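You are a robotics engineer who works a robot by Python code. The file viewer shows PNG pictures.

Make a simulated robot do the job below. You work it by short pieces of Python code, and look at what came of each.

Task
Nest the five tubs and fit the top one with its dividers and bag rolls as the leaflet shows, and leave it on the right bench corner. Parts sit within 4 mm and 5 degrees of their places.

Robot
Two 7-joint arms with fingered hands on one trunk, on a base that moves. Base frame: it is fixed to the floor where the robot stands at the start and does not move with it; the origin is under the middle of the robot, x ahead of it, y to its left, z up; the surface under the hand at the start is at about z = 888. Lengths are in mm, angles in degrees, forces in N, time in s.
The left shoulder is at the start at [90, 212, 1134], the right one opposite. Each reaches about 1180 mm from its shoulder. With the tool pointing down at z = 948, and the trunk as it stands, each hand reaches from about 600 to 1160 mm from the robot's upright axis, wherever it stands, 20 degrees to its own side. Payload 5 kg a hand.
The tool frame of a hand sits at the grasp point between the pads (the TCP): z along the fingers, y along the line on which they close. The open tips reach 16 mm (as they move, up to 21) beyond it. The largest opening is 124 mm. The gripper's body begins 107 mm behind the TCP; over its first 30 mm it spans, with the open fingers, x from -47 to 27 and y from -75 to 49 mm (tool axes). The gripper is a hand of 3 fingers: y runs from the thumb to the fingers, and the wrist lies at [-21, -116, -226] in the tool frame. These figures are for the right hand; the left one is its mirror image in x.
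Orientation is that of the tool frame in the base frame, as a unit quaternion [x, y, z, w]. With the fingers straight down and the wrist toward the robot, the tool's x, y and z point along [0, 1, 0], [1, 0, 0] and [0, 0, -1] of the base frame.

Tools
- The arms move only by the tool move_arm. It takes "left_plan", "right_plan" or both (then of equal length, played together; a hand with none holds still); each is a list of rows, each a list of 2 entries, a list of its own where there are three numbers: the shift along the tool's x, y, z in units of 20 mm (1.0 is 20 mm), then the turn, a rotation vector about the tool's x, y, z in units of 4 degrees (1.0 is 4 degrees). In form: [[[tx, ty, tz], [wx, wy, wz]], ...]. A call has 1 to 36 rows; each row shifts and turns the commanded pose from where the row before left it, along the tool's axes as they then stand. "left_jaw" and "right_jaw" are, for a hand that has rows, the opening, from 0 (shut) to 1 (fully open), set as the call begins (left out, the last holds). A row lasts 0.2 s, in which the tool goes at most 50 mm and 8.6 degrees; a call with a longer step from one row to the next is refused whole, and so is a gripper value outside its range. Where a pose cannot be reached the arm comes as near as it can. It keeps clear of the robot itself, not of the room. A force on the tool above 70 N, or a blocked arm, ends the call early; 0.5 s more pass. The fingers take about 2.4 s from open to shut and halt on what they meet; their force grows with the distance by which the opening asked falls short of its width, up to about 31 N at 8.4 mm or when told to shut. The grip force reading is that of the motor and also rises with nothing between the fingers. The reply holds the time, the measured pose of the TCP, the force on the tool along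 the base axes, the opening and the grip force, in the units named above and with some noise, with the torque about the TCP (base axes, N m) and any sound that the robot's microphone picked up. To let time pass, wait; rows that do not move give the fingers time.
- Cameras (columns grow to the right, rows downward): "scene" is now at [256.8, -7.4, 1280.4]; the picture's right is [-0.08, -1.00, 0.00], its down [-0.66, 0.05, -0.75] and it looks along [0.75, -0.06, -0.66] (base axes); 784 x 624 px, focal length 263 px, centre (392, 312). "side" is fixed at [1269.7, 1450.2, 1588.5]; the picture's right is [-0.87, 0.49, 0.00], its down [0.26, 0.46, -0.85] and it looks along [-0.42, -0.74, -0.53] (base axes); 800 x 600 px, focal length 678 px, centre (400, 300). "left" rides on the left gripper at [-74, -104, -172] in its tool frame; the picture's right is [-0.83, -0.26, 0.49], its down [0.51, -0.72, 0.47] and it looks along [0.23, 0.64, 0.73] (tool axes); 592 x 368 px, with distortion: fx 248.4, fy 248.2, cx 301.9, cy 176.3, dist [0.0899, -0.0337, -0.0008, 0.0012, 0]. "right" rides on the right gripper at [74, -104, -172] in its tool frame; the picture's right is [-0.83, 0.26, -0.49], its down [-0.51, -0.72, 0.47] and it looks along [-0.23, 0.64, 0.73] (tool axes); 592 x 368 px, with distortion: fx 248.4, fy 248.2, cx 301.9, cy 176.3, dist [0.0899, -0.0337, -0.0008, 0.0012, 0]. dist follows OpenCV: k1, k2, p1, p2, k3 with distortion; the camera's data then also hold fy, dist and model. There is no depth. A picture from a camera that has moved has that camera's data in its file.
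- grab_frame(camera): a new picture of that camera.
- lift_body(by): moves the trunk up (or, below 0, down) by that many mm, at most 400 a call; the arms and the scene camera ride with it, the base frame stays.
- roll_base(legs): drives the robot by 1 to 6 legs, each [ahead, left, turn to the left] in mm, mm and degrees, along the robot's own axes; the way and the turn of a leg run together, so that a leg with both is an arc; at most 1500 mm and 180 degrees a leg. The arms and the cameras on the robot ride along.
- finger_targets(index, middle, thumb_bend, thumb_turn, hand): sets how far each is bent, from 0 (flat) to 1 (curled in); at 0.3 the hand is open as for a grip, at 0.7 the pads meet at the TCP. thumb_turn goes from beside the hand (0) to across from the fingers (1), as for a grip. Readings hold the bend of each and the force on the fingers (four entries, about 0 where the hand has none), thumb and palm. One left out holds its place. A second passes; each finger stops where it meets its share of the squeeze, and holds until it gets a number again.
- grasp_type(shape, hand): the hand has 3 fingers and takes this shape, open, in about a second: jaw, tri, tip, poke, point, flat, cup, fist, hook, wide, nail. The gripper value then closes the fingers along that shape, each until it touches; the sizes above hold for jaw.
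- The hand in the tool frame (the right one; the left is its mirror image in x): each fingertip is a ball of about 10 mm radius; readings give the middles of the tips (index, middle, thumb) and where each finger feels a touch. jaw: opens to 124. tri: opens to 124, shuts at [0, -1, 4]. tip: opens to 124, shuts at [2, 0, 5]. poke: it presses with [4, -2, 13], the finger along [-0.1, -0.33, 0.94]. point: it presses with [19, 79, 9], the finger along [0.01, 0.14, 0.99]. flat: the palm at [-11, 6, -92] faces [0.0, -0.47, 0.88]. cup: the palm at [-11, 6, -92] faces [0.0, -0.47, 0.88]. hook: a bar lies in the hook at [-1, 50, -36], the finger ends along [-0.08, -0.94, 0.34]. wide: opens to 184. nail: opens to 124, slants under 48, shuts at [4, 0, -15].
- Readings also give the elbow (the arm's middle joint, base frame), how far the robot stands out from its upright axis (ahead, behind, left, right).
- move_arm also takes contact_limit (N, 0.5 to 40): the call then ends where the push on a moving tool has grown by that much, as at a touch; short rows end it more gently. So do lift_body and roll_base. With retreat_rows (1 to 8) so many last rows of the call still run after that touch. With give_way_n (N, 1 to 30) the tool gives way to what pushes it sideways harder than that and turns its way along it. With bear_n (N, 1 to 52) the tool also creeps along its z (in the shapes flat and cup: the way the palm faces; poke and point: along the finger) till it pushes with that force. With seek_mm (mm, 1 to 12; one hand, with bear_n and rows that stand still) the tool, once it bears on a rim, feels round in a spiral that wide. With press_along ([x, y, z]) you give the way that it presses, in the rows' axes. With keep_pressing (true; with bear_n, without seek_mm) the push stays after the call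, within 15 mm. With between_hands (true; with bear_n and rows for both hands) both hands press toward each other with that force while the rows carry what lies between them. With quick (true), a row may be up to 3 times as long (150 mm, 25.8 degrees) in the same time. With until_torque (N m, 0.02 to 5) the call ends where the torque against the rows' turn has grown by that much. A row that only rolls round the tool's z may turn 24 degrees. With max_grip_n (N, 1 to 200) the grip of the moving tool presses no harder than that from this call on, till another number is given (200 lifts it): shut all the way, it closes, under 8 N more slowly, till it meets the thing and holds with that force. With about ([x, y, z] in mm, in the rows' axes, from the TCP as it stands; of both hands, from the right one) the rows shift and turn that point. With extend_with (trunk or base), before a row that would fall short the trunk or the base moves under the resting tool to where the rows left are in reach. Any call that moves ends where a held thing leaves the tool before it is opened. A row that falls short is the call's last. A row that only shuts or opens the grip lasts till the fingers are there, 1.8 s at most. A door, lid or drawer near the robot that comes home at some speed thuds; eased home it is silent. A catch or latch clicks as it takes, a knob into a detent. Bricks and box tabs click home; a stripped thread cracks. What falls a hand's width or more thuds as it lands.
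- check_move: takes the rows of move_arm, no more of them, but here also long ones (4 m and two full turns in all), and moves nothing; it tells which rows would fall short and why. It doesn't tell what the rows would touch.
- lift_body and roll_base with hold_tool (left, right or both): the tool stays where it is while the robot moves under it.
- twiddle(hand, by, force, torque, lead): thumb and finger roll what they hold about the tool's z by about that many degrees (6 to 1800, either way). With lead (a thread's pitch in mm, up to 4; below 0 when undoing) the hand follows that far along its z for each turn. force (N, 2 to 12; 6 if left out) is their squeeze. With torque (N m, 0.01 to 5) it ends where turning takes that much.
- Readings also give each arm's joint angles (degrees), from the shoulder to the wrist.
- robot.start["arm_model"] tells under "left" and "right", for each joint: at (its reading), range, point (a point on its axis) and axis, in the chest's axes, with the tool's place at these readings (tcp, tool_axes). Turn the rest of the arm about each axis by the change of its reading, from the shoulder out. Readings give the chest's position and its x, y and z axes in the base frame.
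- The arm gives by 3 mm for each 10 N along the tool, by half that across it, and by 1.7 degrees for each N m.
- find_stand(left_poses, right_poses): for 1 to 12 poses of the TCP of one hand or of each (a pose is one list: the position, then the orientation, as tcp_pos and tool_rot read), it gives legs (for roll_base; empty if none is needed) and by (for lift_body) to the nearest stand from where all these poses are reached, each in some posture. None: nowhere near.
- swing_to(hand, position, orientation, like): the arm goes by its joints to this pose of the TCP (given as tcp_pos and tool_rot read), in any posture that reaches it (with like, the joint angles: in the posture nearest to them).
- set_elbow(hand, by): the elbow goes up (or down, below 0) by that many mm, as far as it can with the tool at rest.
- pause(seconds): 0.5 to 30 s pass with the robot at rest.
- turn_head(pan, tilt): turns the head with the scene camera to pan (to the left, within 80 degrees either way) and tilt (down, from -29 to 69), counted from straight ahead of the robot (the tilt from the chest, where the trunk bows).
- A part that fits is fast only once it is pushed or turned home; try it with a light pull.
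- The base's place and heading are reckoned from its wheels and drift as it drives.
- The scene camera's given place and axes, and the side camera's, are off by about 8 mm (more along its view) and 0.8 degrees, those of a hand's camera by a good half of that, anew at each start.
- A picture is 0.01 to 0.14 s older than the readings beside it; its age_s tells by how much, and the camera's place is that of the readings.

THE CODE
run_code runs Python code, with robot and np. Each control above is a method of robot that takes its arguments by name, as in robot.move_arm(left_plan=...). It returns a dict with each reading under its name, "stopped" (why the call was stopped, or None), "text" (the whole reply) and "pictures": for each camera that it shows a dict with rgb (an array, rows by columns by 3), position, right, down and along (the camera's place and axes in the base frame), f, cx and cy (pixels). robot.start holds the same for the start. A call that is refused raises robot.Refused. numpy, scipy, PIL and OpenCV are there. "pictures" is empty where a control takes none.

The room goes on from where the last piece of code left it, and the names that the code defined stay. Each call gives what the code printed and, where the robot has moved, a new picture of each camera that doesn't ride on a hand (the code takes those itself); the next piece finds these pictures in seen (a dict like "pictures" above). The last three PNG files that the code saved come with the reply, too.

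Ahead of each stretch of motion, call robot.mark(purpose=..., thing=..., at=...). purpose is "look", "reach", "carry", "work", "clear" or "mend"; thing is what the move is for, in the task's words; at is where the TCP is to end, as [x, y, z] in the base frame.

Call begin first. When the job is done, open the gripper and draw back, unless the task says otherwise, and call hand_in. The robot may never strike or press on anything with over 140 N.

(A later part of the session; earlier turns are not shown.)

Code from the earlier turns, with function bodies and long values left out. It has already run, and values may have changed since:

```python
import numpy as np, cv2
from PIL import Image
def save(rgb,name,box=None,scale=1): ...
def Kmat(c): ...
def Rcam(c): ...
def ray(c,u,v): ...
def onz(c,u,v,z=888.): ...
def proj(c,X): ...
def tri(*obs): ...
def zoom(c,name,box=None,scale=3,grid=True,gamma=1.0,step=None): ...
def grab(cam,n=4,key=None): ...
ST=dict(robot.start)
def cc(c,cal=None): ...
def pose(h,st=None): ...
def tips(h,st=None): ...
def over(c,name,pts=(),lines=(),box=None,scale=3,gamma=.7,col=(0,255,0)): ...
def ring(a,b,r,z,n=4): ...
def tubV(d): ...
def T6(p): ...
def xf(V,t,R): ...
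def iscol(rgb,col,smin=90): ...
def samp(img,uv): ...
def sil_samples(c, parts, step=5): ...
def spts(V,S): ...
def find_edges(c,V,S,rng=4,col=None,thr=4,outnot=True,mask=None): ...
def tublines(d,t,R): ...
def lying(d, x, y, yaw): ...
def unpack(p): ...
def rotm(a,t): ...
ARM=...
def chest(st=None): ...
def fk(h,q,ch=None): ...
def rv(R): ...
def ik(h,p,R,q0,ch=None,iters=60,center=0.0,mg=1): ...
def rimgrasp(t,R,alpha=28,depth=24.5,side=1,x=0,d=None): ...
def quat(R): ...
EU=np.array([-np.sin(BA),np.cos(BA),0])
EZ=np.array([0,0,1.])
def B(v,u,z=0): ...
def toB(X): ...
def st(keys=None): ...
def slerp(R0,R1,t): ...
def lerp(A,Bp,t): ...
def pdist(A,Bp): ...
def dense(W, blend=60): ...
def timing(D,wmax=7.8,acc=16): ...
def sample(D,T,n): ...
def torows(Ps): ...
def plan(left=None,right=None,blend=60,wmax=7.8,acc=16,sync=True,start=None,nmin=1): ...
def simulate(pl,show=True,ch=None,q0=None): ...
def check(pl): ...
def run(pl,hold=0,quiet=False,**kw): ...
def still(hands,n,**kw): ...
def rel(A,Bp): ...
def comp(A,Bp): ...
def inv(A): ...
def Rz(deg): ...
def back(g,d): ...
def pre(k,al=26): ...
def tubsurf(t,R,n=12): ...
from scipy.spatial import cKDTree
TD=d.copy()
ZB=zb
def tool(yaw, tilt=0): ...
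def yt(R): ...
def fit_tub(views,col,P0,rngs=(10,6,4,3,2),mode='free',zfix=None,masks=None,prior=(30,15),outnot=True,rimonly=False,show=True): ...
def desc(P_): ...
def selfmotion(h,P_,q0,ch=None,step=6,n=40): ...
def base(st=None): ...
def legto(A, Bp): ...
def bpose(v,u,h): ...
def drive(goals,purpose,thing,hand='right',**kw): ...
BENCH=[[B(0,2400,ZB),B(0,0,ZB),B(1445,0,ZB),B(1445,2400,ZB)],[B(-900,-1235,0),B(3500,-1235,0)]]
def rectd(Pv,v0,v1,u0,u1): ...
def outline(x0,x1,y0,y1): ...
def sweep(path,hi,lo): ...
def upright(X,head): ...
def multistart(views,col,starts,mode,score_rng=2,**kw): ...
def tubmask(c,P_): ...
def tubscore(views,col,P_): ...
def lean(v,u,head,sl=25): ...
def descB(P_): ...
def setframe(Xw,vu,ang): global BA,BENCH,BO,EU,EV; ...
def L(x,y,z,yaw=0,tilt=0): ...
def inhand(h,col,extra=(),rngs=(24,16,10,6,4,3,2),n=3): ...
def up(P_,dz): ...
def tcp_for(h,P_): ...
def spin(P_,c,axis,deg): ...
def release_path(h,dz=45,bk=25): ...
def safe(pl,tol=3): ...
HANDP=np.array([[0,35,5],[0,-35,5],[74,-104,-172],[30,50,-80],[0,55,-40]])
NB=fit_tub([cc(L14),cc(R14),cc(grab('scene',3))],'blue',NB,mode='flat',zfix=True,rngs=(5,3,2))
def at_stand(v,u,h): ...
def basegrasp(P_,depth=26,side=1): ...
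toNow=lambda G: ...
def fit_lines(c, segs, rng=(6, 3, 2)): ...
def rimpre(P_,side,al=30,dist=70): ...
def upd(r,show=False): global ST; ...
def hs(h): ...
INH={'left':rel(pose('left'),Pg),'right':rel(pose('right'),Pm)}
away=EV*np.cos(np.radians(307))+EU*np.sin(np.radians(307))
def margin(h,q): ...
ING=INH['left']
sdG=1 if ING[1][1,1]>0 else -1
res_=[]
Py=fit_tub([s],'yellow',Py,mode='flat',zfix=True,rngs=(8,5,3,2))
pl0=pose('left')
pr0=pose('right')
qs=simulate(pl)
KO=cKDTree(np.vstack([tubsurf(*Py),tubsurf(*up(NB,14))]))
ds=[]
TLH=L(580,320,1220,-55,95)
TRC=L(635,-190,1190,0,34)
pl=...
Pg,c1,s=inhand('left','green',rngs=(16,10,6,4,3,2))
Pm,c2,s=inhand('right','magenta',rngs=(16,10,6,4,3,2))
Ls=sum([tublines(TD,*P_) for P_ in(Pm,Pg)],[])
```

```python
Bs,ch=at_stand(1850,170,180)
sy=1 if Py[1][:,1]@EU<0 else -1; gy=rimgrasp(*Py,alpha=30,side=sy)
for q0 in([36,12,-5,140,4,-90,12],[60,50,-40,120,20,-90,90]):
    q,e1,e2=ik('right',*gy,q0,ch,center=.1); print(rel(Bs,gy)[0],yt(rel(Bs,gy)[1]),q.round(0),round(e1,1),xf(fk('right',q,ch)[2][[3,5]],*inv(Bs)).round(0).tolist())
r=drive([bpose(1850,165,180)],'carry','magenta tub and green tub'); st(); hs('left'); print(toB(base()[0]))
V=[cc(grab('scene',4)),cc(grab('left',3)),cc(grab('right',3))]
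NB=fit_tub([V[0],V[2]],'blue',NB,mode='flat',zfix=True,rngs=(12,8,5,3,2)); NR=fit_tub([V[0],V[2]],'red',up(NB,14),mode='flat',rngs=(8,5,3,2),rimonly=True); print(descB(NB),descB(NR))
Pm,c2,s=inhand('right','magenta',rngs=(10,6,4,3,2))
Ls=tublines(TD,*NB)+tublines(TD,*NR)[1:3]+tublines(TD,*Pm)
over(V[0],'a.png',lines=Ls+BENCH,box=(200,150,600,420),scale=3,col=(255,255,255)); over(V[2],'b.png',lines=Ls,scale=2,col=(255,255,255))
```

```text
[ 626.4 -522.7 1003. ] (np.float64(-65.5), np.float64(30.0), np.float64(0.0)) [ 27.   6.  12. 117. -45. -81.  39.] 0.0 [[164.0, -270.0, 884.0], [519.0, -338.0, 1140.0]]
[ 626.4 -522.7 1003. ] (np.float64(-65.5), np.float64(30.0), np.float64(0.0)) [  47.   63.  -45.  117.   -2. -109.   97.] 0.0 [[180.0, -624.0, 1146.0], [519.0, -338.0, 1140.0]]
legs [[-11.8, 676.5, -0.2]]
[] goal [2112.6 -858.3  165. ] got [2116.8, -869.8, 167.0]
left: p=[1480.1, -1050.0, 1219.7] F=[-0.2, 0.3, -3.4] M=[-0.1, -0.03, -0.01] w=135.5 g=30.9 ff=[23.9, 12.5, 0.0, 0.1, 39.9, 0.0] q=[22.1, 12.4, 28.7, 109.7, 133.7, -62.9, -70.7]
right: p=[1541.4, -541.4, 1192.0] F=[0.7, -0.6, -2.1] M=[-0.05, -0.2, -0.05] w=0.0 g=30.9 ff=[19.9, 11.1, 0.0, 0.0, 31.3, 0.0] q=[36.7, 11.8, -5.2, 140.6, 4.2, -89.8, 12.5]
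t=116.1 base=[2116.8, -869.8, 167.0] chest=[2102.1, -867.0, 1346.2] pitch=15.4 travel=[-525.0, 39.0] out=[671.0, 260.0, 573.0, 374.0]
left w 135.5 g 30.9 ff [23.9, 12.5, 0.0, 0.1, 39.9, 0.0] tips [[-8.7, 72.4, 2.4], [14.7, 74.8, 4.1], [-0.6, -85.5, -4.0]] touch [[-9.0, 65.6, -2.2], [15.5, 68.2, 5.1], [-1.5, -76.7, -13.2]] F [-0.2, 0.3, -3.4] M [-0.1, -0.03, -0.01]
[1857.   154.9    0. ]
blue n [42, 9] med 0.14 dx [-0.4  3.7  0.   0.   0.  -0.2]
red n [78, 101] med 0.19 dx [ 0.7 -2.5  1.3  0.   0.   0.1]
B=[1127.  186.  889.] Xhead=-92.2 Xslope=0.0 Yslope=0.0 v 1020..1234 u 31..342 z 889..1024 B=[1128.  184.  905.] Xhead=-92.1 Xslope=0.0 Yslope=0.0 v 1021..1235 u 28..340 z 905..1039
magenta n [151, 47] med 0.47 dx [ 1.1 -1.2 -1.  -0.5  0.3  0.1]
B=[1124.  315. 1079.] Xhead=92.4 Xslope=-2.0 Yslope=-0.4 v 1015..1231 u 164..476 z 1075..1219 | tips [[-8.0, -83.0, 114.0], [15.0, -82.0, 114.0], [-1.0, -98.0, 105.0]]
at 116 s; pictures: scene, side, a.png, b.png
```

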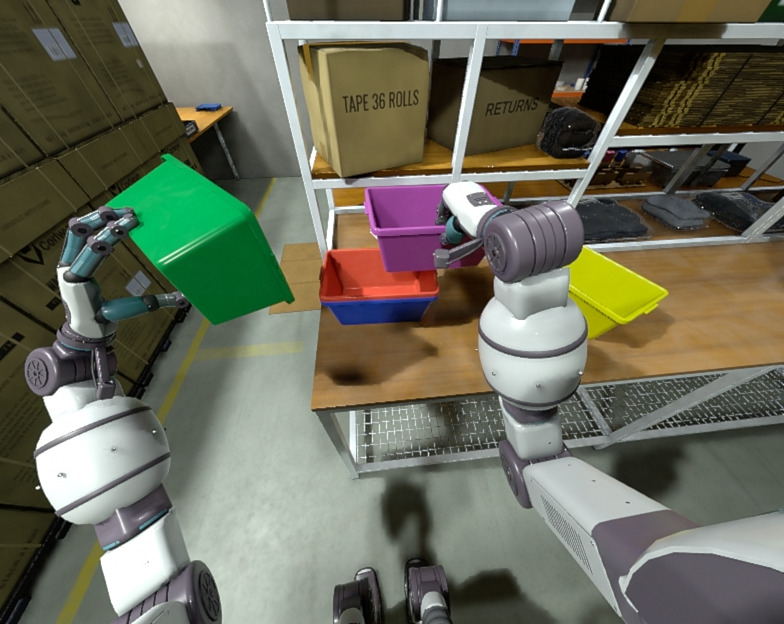

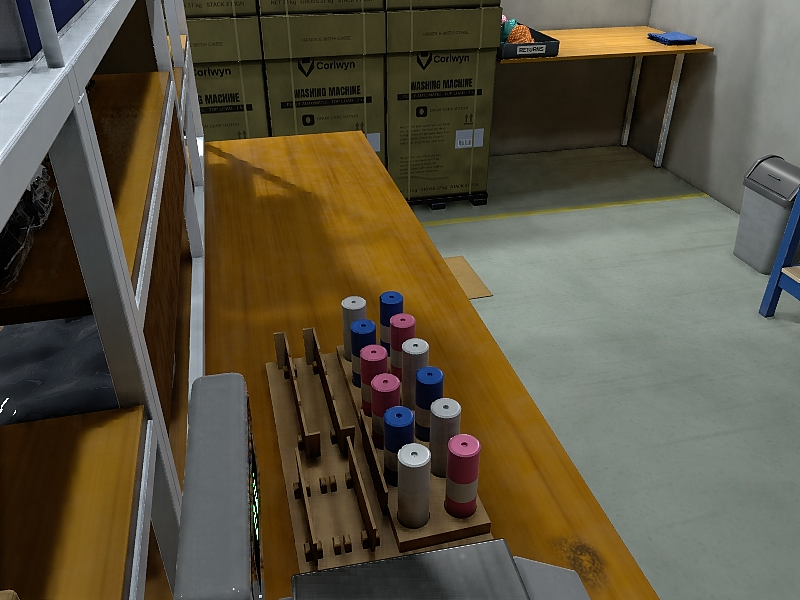

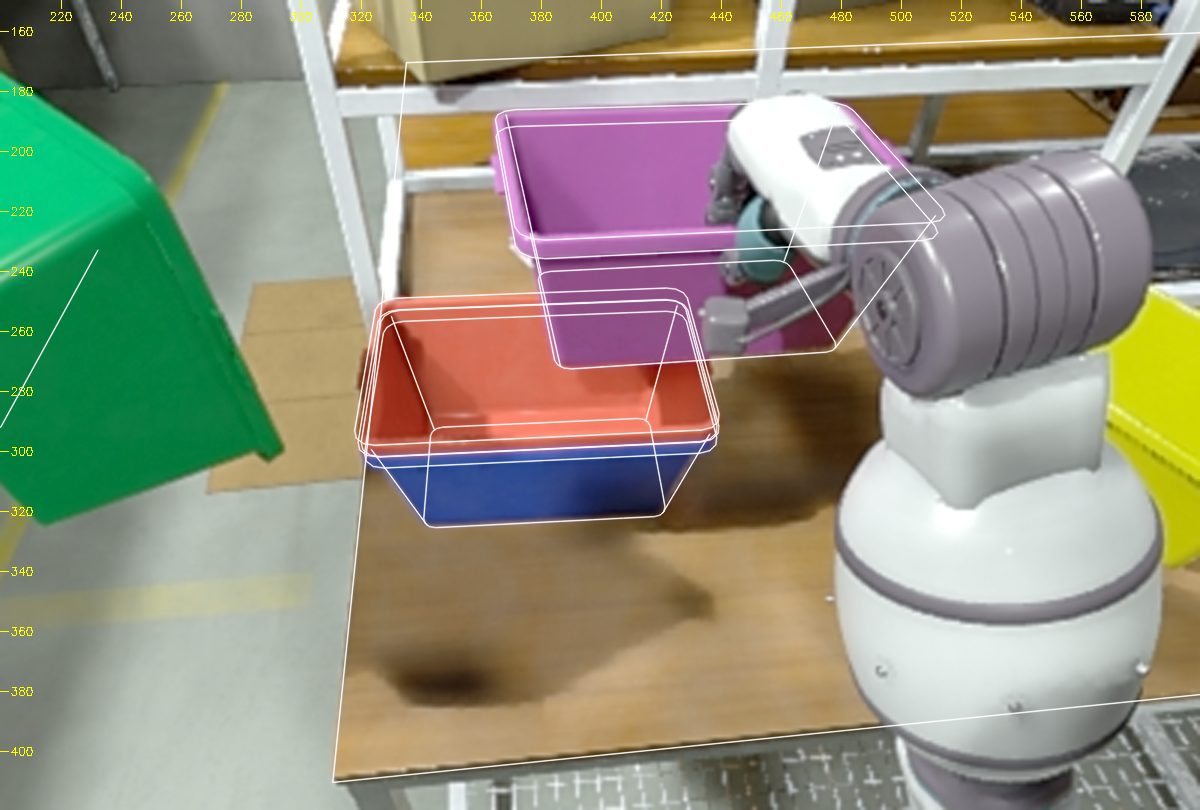

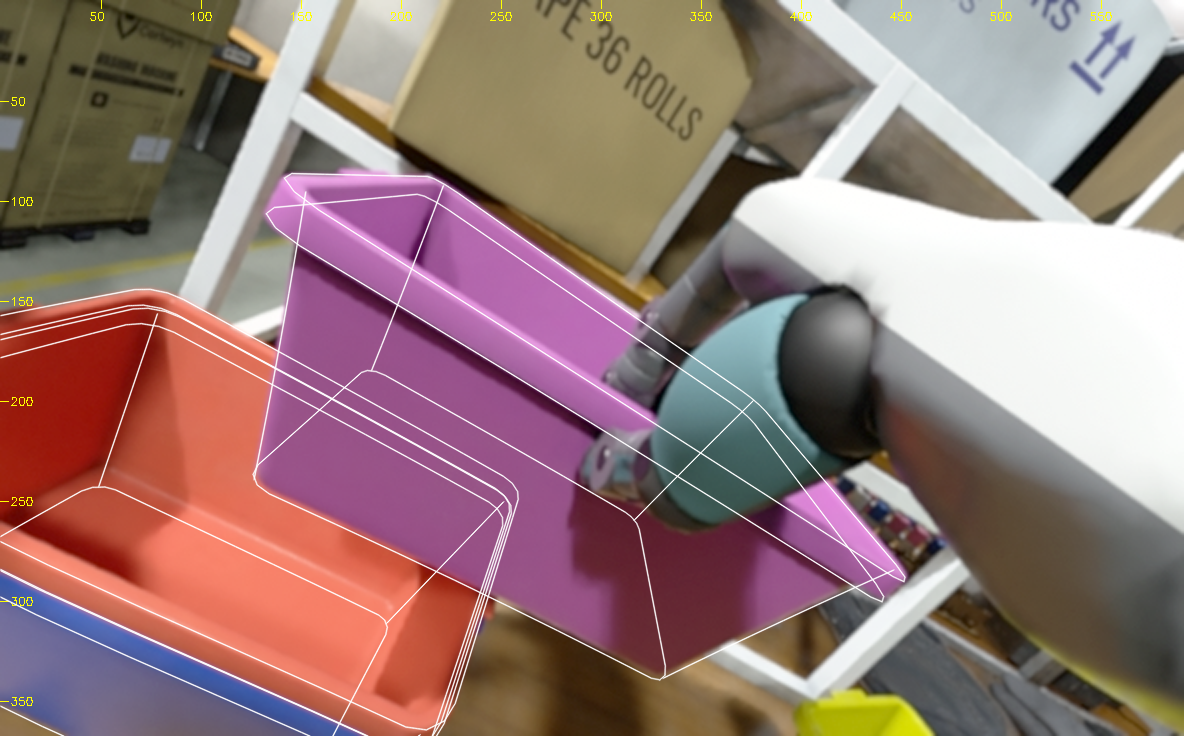

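```python
PITCH=14.8
def nearsym(Pt,Pref): return Pt if Pt[1][:,0]@Pref[1][:,0]>0 else (Pt[0],Pt[1]@np.diag([-1.,-1,1]))
NC=((NB[0]+NR[0])/2*[1,1,0]+[0,0,ZB],NR[1])
seat=nearsym(up(NC,2*PITCH),Pm); g=tcp_for('right',seat)
Pg,c1,s=inhand('left','green',rngs=(8,6,4,3,2)); KGr=cKDTree(tubsurf(*Pg)); KN=cKDTree(tubsurf(*NR))
pl=plan(right=[(*up(g,160),40,35),(*up(g,65),28,10),(*up(g,29),14)]); safe(pl)
print(np.array([[KGr.query(np.vstack([tubsurf(*comp(a,INH['right'])),xf(HANDP,*a)]))[0].min(),KN.query(tubsurf(*comp(a,INH['right'])))[0].min()] for a in pl['right']]).T.round(0))
```

```text
green n [127, 39] med 0.66 dx [-1.9 -1.4  2.   0.2  0.6  0. ]
B=[1299. -194. 1213.] Xhead=43.4 Xslope=-0.7 Yslope=-83.0 v 1089..1393 u -282..15 z 1124..1332 | tips [[6.0, -78.0, 19.0], [-17.0, -80.0, 23.0], [1.0, 80.0, 9.0]]
[[188. 178. 157. 131. 108.  94.  81.  76.  76.  79.  83.  88.]
 [ 39.  39.  38.  38.  39.  32.  24.  19.  14.  12.   9.   8.]]
at 116 s; pictures: scene, side
```

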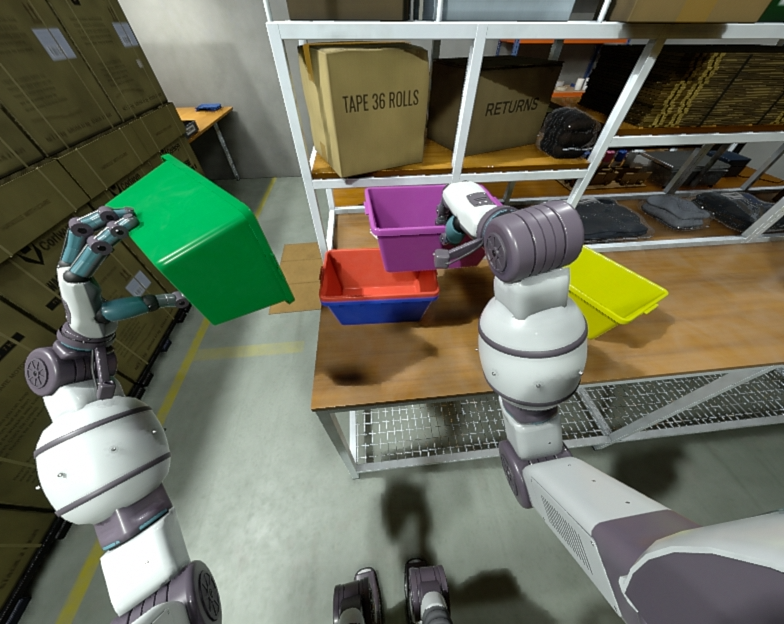

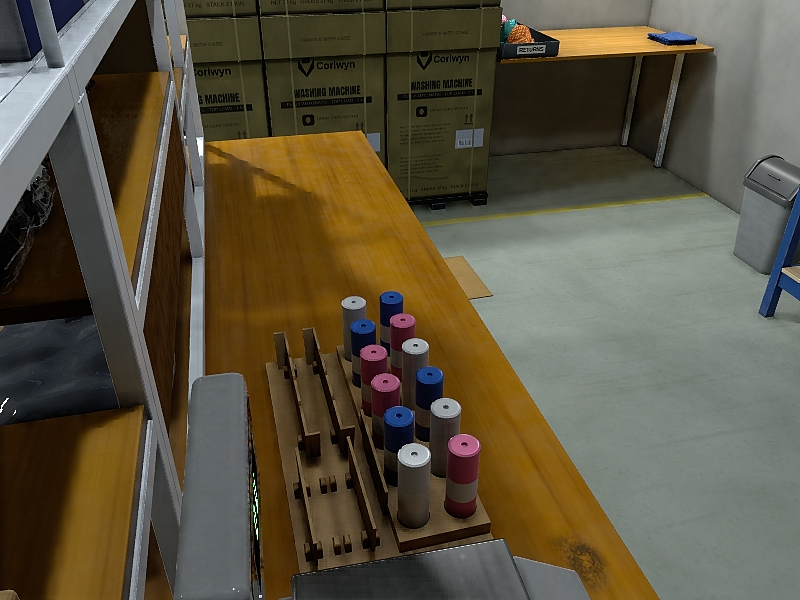

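```python
robot.mark(purpose='carry',thing='magenta tub',at=up(g,29)[0].tolist())
r=run(pl); hs('right')
Pm,c2,s=inhand('right','magenta',rngs=(6,4,3,2))
over(c2,'b.png',lines=tublines(TD,*NR)[1:3]+tublines(TD,*Pm),scale=2,col=(255,255,255))
```

```text
| right joints allow a turn about the tool's z of: [100.0, -310.0]
right off [ 1.3  1.  -0.3] ang 0.4
right w 0.0 g 31.3 ff [20.9, 9.7, 0.0, 0.0, 30.9, 0.0] tips [[6.9, 8.8, 3.6], [-17.3, 9.1, 4.7], [0.0, -7.8, 2.2]] touch [[6.7, 2.8, 2.3], [-16.9, 1.7, 1.6], [0.0, -1.6, 6.1]] F [0.0, 0.5, -2.2] M [-0.04, -0.18, 0.04]
magenta n [50, 21] med 0.43 dx [-1.8  5.4  0.1  0.5 -0.5 -3.1]
B=[1126.  192.  948.] Xhead=85.1 Xslope=0.5 Yslope=0.0 v 1012..1239 u 31..350 z 947..1084 | tips [[-7.0, -88.0, 113.0], [18.0, -86.0, 113.0], [1.0, -102.0, 105.0]]
at 119 s; pictures: scene, side, b.png
```

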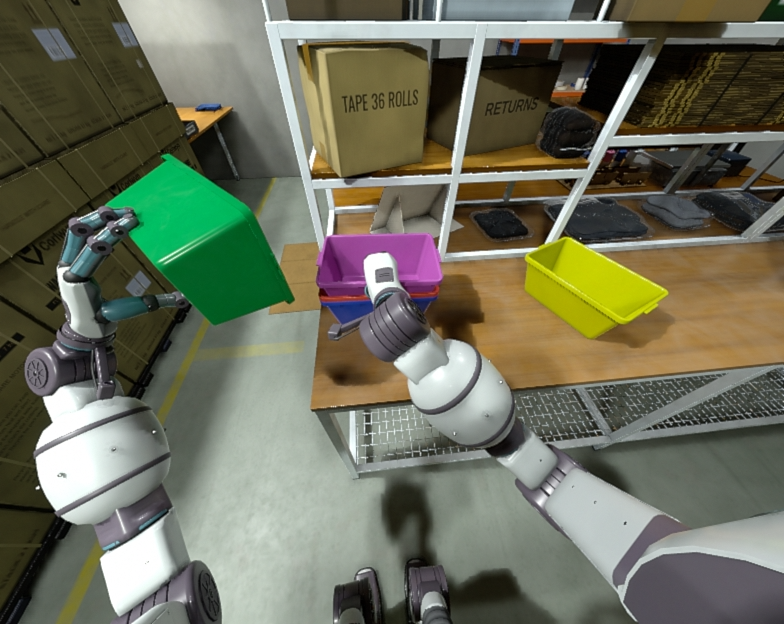

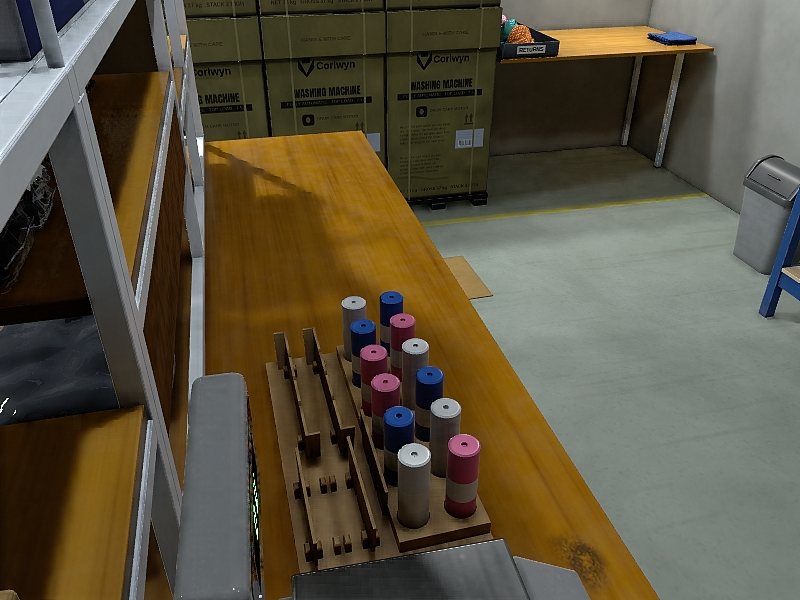

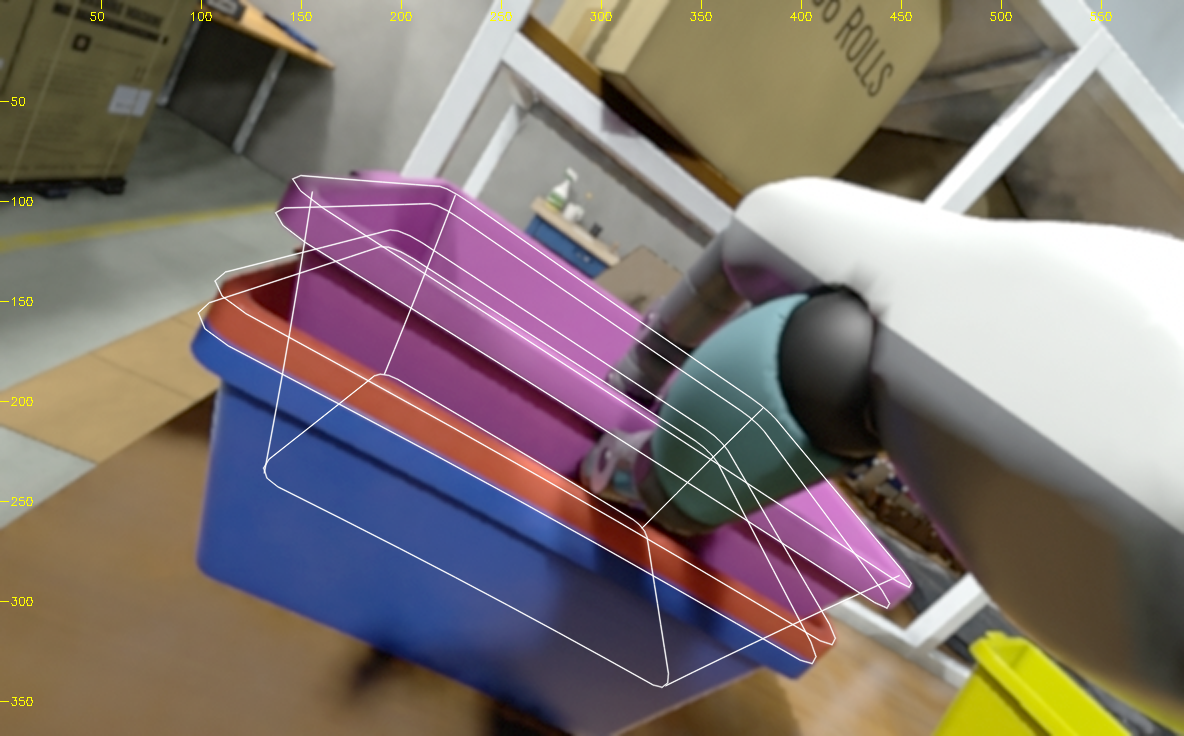

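```python
def letgo(h,jaw=.38):
    p0=pose(h); r=run({h:[p0,up(p0,-2),up(p0,-2),up(p0,0),up(p0,3)]},hold=1,quiet=True,**{h+'_jaw':jaw}); print('open',ST[h+'_grip_width'],ST[h+'_wrist_force'],ST[h+'_finger forces'])
robot.mark(purpose='clear',thing='magenta tub',at=up(pose('right'),60)[0].tolist())
letgo('right',.42)
c2=cc(grab('right',3)); zoom(c2,'a.png',None,2,gamma=.7)
sdG=1 if Pg[1][2,1]>0 else -1; gG,pG=rimpre(Pg,sdG,27,70); print(rel(base(),gG)[0],yt(rel(base(),gG)[1]))
p0=pose('right'); HP=np.vstack([HANDP,[[-21,-116,-226],[0,-40,-130],[0,50,-75]]])
pl=plan(right=[(*up(p0,65),30,40),(L(690,-20,1260)[0],slerp(p0[1],pG[1],.55),46,90),pG]); qs=simulate(pl); safe(pl)
print(np.array([[KGr.query(xf(HP,*a))[0].min(),KN.query(xf(HP,*a))[0].min(),toB(xf(HP,*a))[:,0].min()] for a in pl['right']]).T.round(0))
```

```text
| right joints allow a turn about the tool's z of: [100.0, -310.0]
open 54.2 [-0.8, -0.5, 0.2] [0.1, 0.1, 0.1, 0.1, 0.0, 0.0]
[ 635.7  252.3 1318.7] (np.float64(-48.6), np.float64(-56.0), np.float64(0.7))
right 17 rows err [134.4  24.8] q end [ 113.    8.  -72.   68.  108. -103.  114.] margin [57.  1. 75. 10. 56.  1. 58.] elbow [1678. -515. 1411.]
own IK short right 7 7.8 2.0
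[[ 125.  125.  124.  111.   94.   84.   90.  111.  139.  162.  154.  143.  123.   94.   69.   52.   47.   46.]
 [  17.   21.   42.   75.  100.  122.  144.  165.  187.  209.  223.  233.  235.  242.  255.  271.  283.  288.]
 [1190. 1190. 1189. 1184. 1175. 1162. 1150. 1139. 1124. 1111. 1101. 1094. 1091. 1091. 1093. 1090. 1080. 1076.]]
at 120 s; pictures: scene, side, a.png
```

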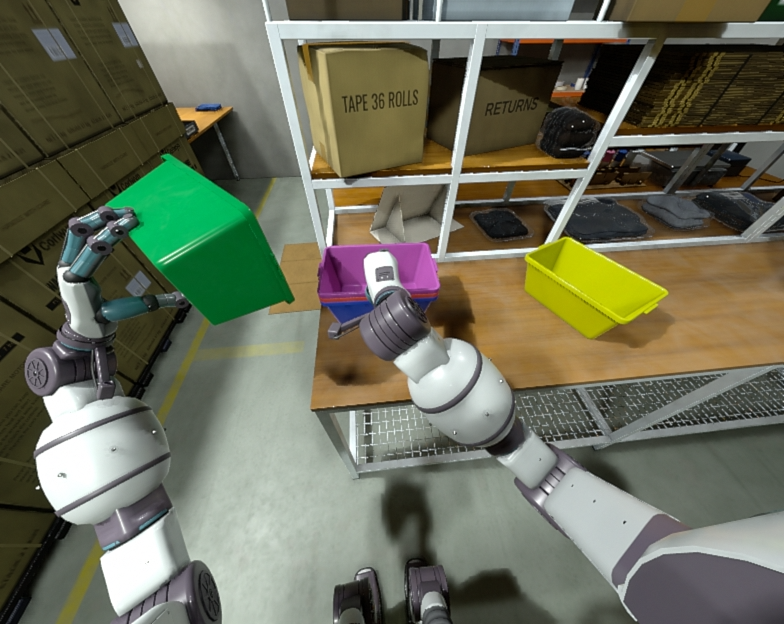

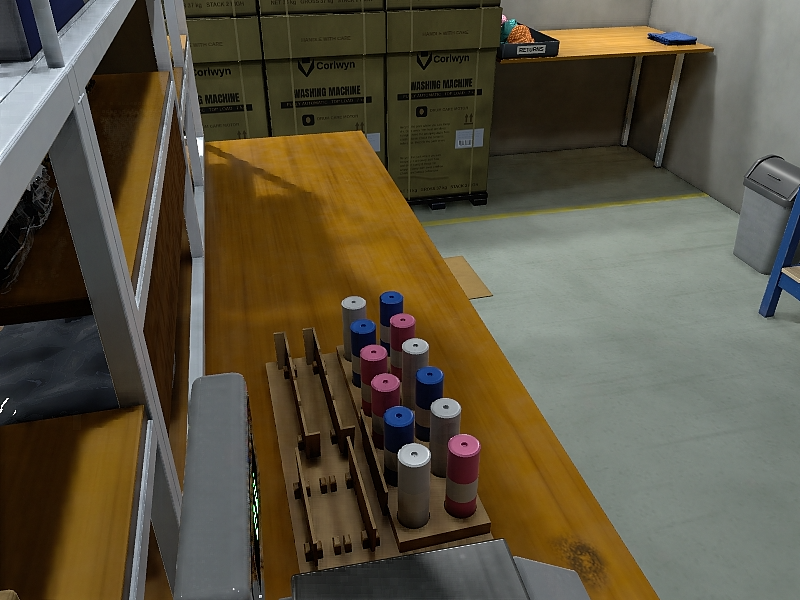

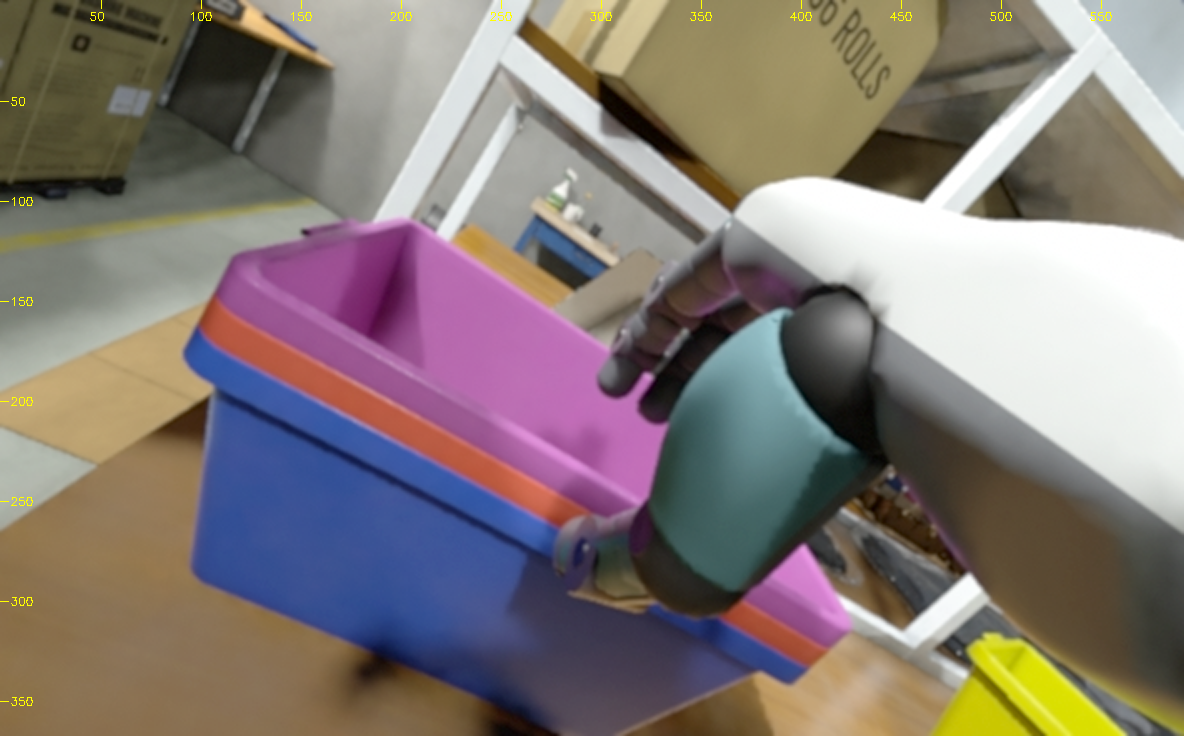

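```python
robot.mark(purpose='reach',thing='green tub',at=gG[0].tolist())
r=run(pl,hold=1); st()
cr=cc(grab('right',3)); Pg,c1,s=inhand('left','green',extra=[cr],rngs=(12,8,6,4,3,2))
T=tips('right')
Image.fromarray(np.vstack([over(c,None,T,lines=tublines(TD,*Pg),scale=1.7,col=(255,255,255)) for c in(c1,cr)])).save('b.png'); over(s,'a.png',T,lines=tublines(TD,*Pg),box=(60,100,400,350),scale=3.5,col=(255,255,255))
```

```text
| right joints allow a turn about the tool's z of: [40.0, -200.0]
right off [-2.8  1.4 -0.3] ang 0.3
left: p=[1478.8, -1048.6, 1219.8] F=[-1.1, 0.9, -2.2] M=[-0.09, -0.02, 0.0] w=135.5 g=31.0 ff=[23.5, 12.5, 0.1, 0.0, 39.5, 0.0] q=[22.1, 12.4, 28.7, 109.7, 133.7, -63.0, -70.8]
right: p=[1407.3, -913.7, 1344.6] F=[0.0, 0.2, 0.3] M=[0.0, 0.02, -0.04] w=52.9 g=0.0 ff=[0.0, 0.0, 0.0, 0.1, 0.0, 0.0] q=[120.0, 9.6, -85.1, 67.4, 118.9, -95.2, 110.9]
t=128.2 base=[2116.8, -869.6, 167.0] chest=[2103.1, -866.3, 1347.0] pitch=15.3 travel=[-525.0, 39.0] out=[817.0, 260.0, 572.0, 340.0]
green n [108, 41, 41] med 0.8 dx [ 1.6  1.3 -1.7  1.1 -0.  -0.7]
B=[1298. -192. 1209.] Xhead=42.6 Xslope=-0.0 Yslope=-82.1 v 1088..1393 u -279..18 z 1125..1329 | tips [[6.0, -81.0, 20.0], [-17.0, -83.0, 24.0], [-1.0, 77.0, 7.0]]
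at 128 s; pictures: scene, side, b.png, a.png
```

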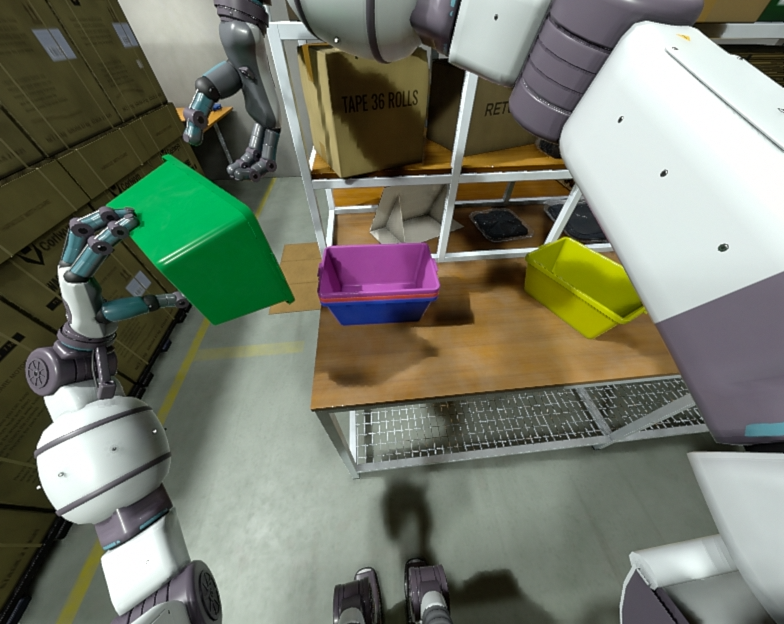

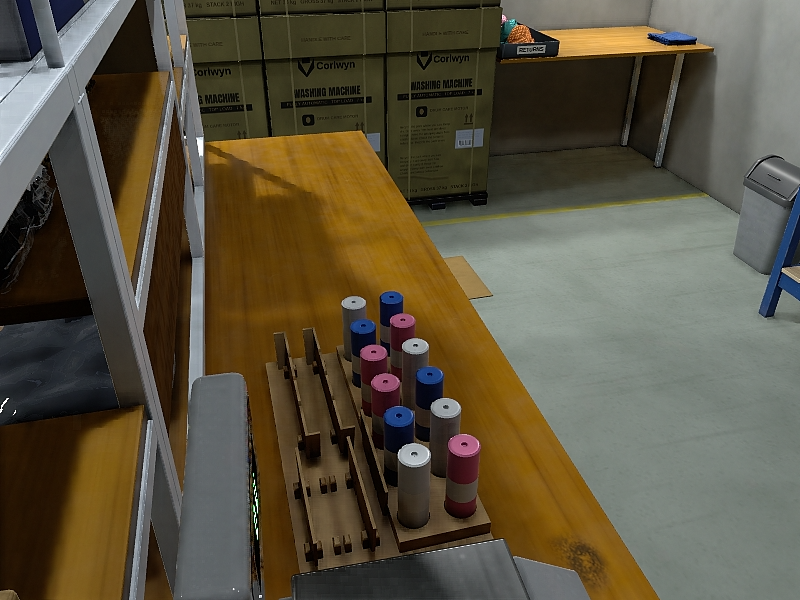

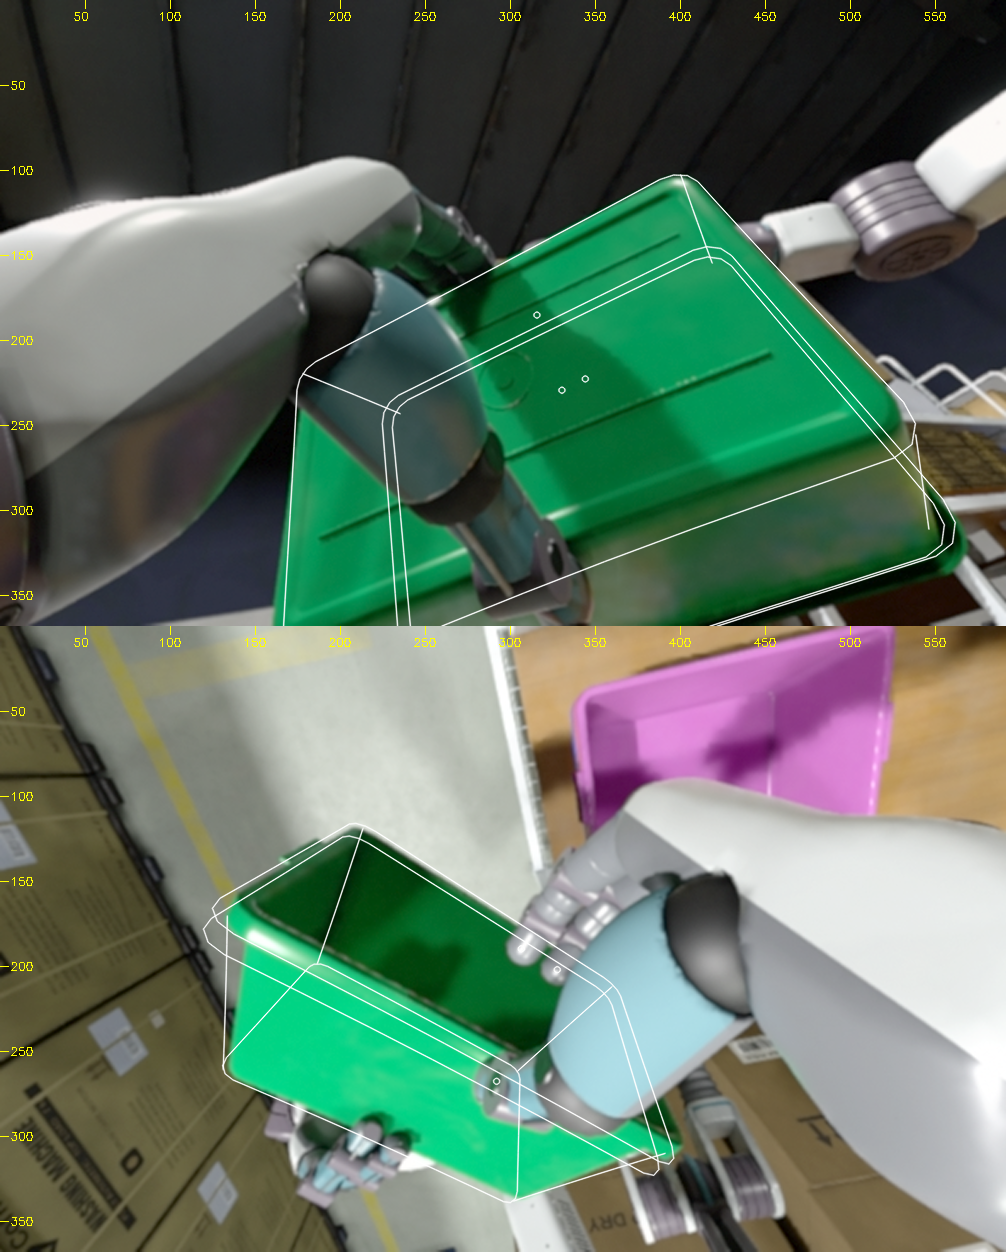

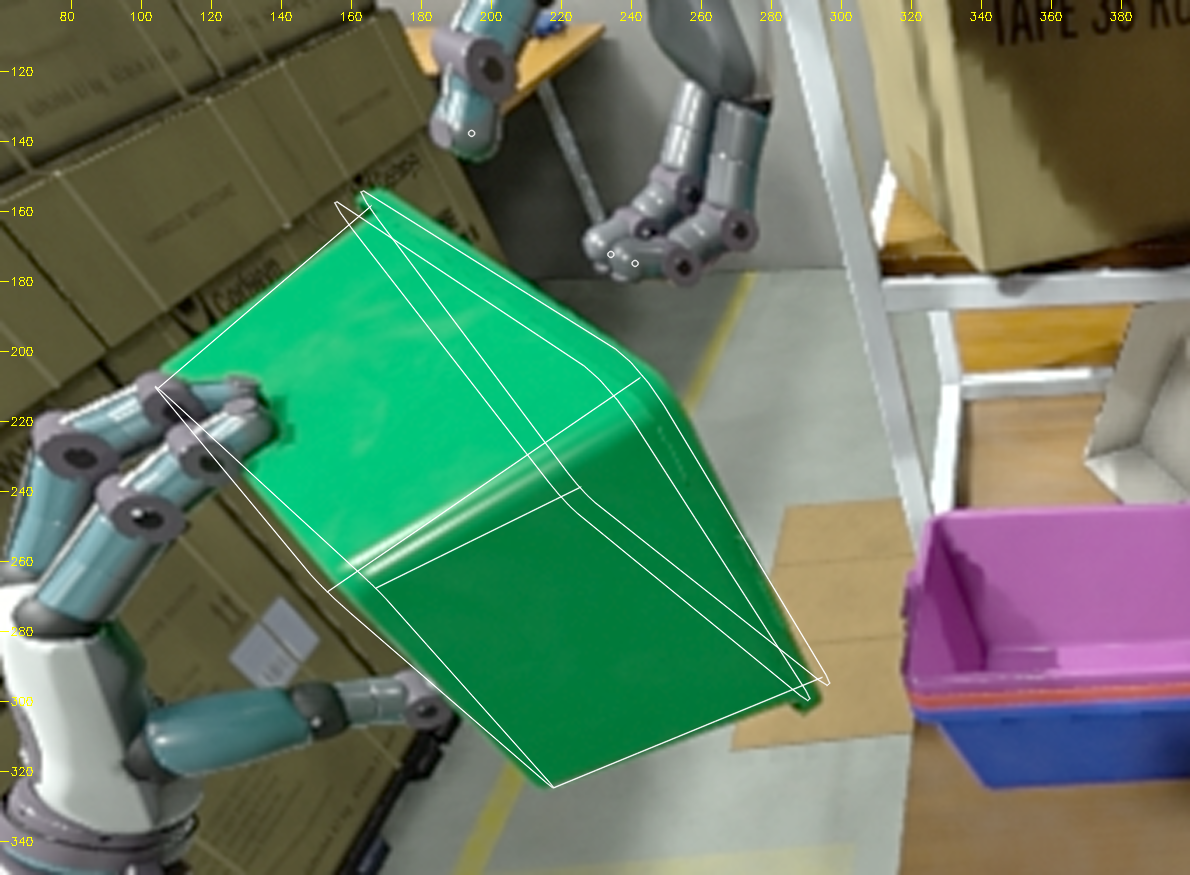

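```python
pp=pose('left')[0]
starts=[spin(spin(Pg,pp,Pg[1][:,0],a),pp,Pg[1][:,1],b) for a in(-10,-5,0,5,10) for b in(-4,0,4)]
Pg=multistart([c1,s,cr],'green',starts,'free'); print(descB(Pg),xf(tips('left'),*inv(Pg)).round(0).tolist())
Image.fromarray(np.vstack([over(c,None,T,lines=tublines(TD,*Pg),scale=1.7,col=(255,255,255)) for c in(c1,cr)])).save('b.png'); over(s,'a.png',T,lines=tublines(TD,*Pg),box=(60,100,400,350),scale=3.5,col=(255,255,255))
```

```text
green [np.float64(0.92), np.float64(0.92), np.float64(0.92), np.float64(0.92), np.float64(0.92)]
B=[1299. -193. 1213.] Xhead=43.1 Xslope=-1.1 Yslope=-85.8 v 1091..1391 u -278..12 z 1117..1327 [[5.0, -78.0, 17.0], [-19.0, -80.0, 21.0], [1.0, 80.0, 14.0]]
at 128 s; pictures: b.png, a.png
```

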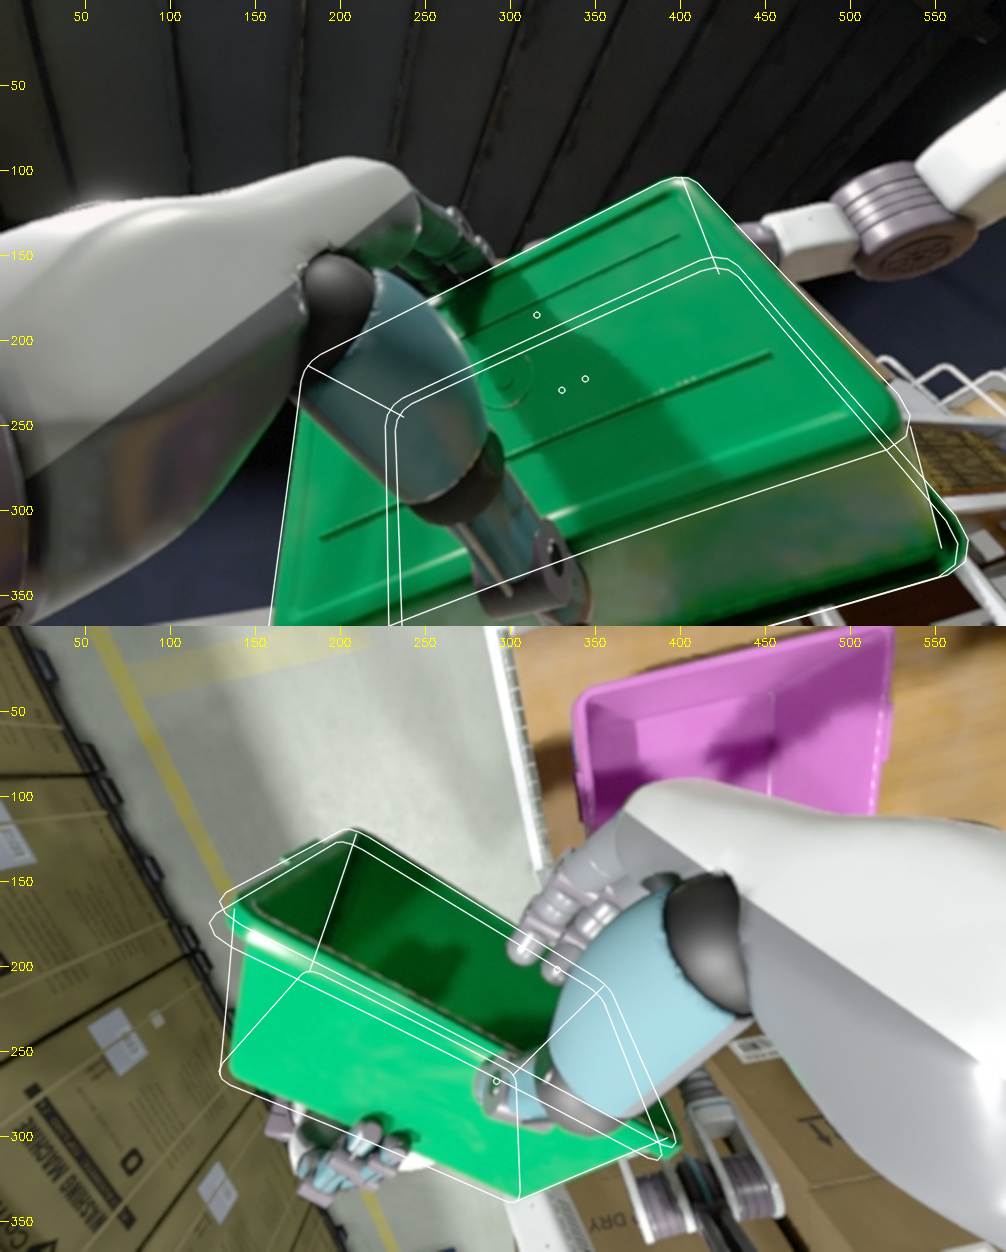

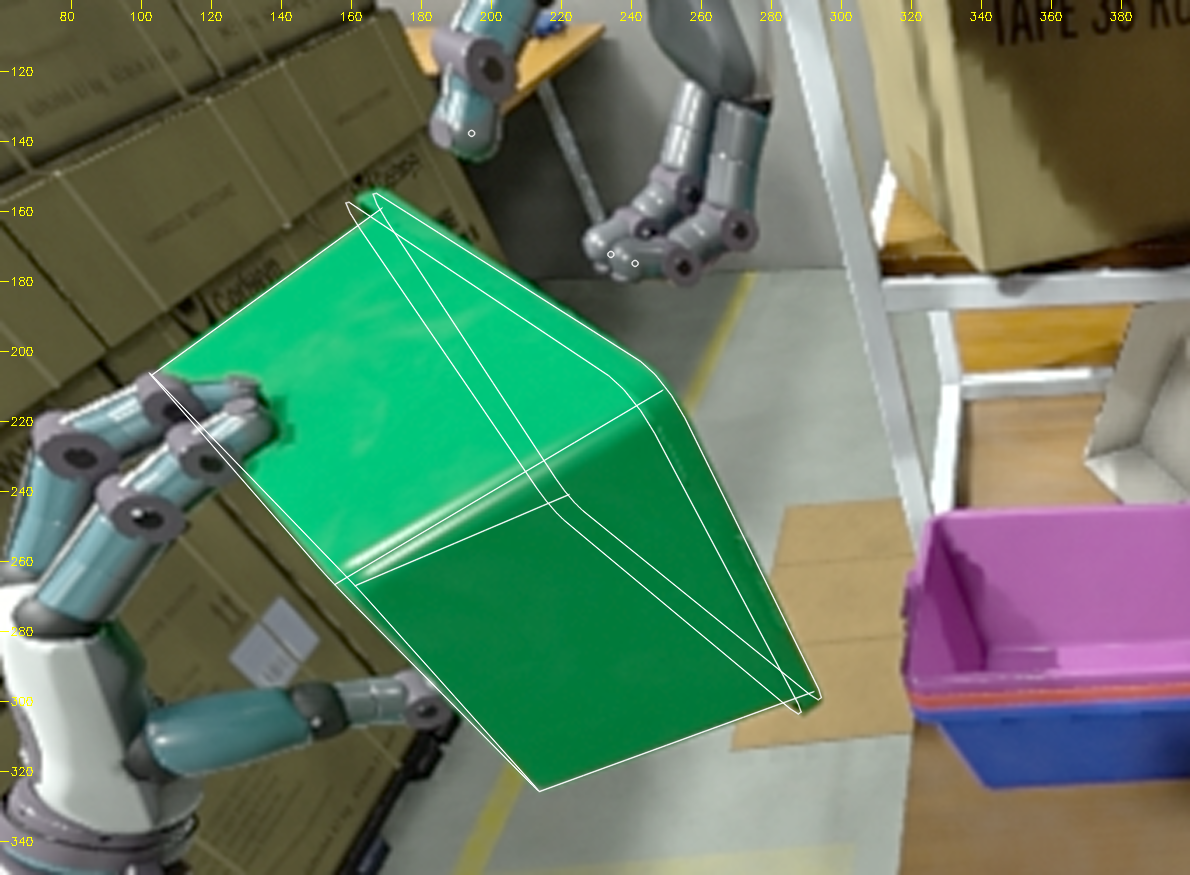

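```python
Pg_r=fit_tub([cr,cr,s],'green',Pg,rngs=(10,8,6,4,3,2),prior=(4,1.5)); print(descB(Pg_r))
gG,pG=rimpre(Pg_r,sdG,27,70); print(rel(pose('right'),gG)[0])
pl=plan(right=[(*gG,20)]); safe(pl)
r=run(pl,hold=1); hs('right'); hs('left')
cr=cc(grab('right',3)); s=cc(grab('scene',3))
Pg_r=fit_tub([cr,cr,s],'green',Pg_r,rngs=(8,6,4,3,2),prior=(4,1.5)); print(descB(Pg_r),xf(tips('right'),*inv(Pg_r)).round(0).tolist(), rel(pose('right'),rimgrasp(*Pg_r,alpha=27,side=sdG))[0])
T=tips('right');over(cr,'b.png',T,lines=tublines(TD,*Pg_r),scale=2,col=(255,255,255)); over(s,'a.png',T,lines=tublines(TD,*Pg_r),box=(60,100,400,350),scale=3.5,col=(255,255,255))
```

```text
green n [134, 133, 84] med 0.61 dx [ 2.1  6.8  1.1 -0.6  1.1 -1.2]
B=[1298. -188. 1214.] Xhead=41.8 Xslope=-2.4 Yslope=-85.3 v 1089..1393 u -270..16 z 1115..1331
[-10.9  -7.1  63.8]
| right joints allow a turn about the tool's z of: [60.0, -220.0]
right off [ 1.4 -0.5  0.7] ang 0.4
right w 52.9 g 0.1 ff [0.0, 0.0, 0.1, 0.0, 0.0, 0.0] tips [[7.5, 36.7, 5.9], [-16.3, 36.0, 4.3], [-0.4, -36.7, 3.2]] touch None F [1.1, 0.6, 0.3] M [0.03, -0.01, -0.01]
left w 135.5 g 30.5 ff [23.5, 12.5, 0.0, 0.0, 39.4, 0.0] tips [[-8.7, 72.4, 2.4], [14.7, 74.8, 4.1], [-0.6, -85.5, -4.0]] touch [[-9.0, 66.5, -1.5], [15.6, 68.1, 5.4], [-0.4, -77.1, -12.6]] F [0.1, 0.1, -2.0] M [-0.08, -0.05, 0.02]
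green n [155, 157, 77] med 0.44 dx [ 0.7 -0.7 -0.3 -0.1  0.   0.2]
B=[1299. -188. 1214.] Xhead=42.1 Xslope=-2.4 Yslope=-85.4 v 1090..1393 u -270..16 z 1115..1331 [[-7.0, -59.0, 125.0], [17.0, -60.0, 126.0], [1.0, -125.0, 94.0]] [0.6 1.1 0.3]
at 130 s; pictures: scene, side, b.png, a.png
```

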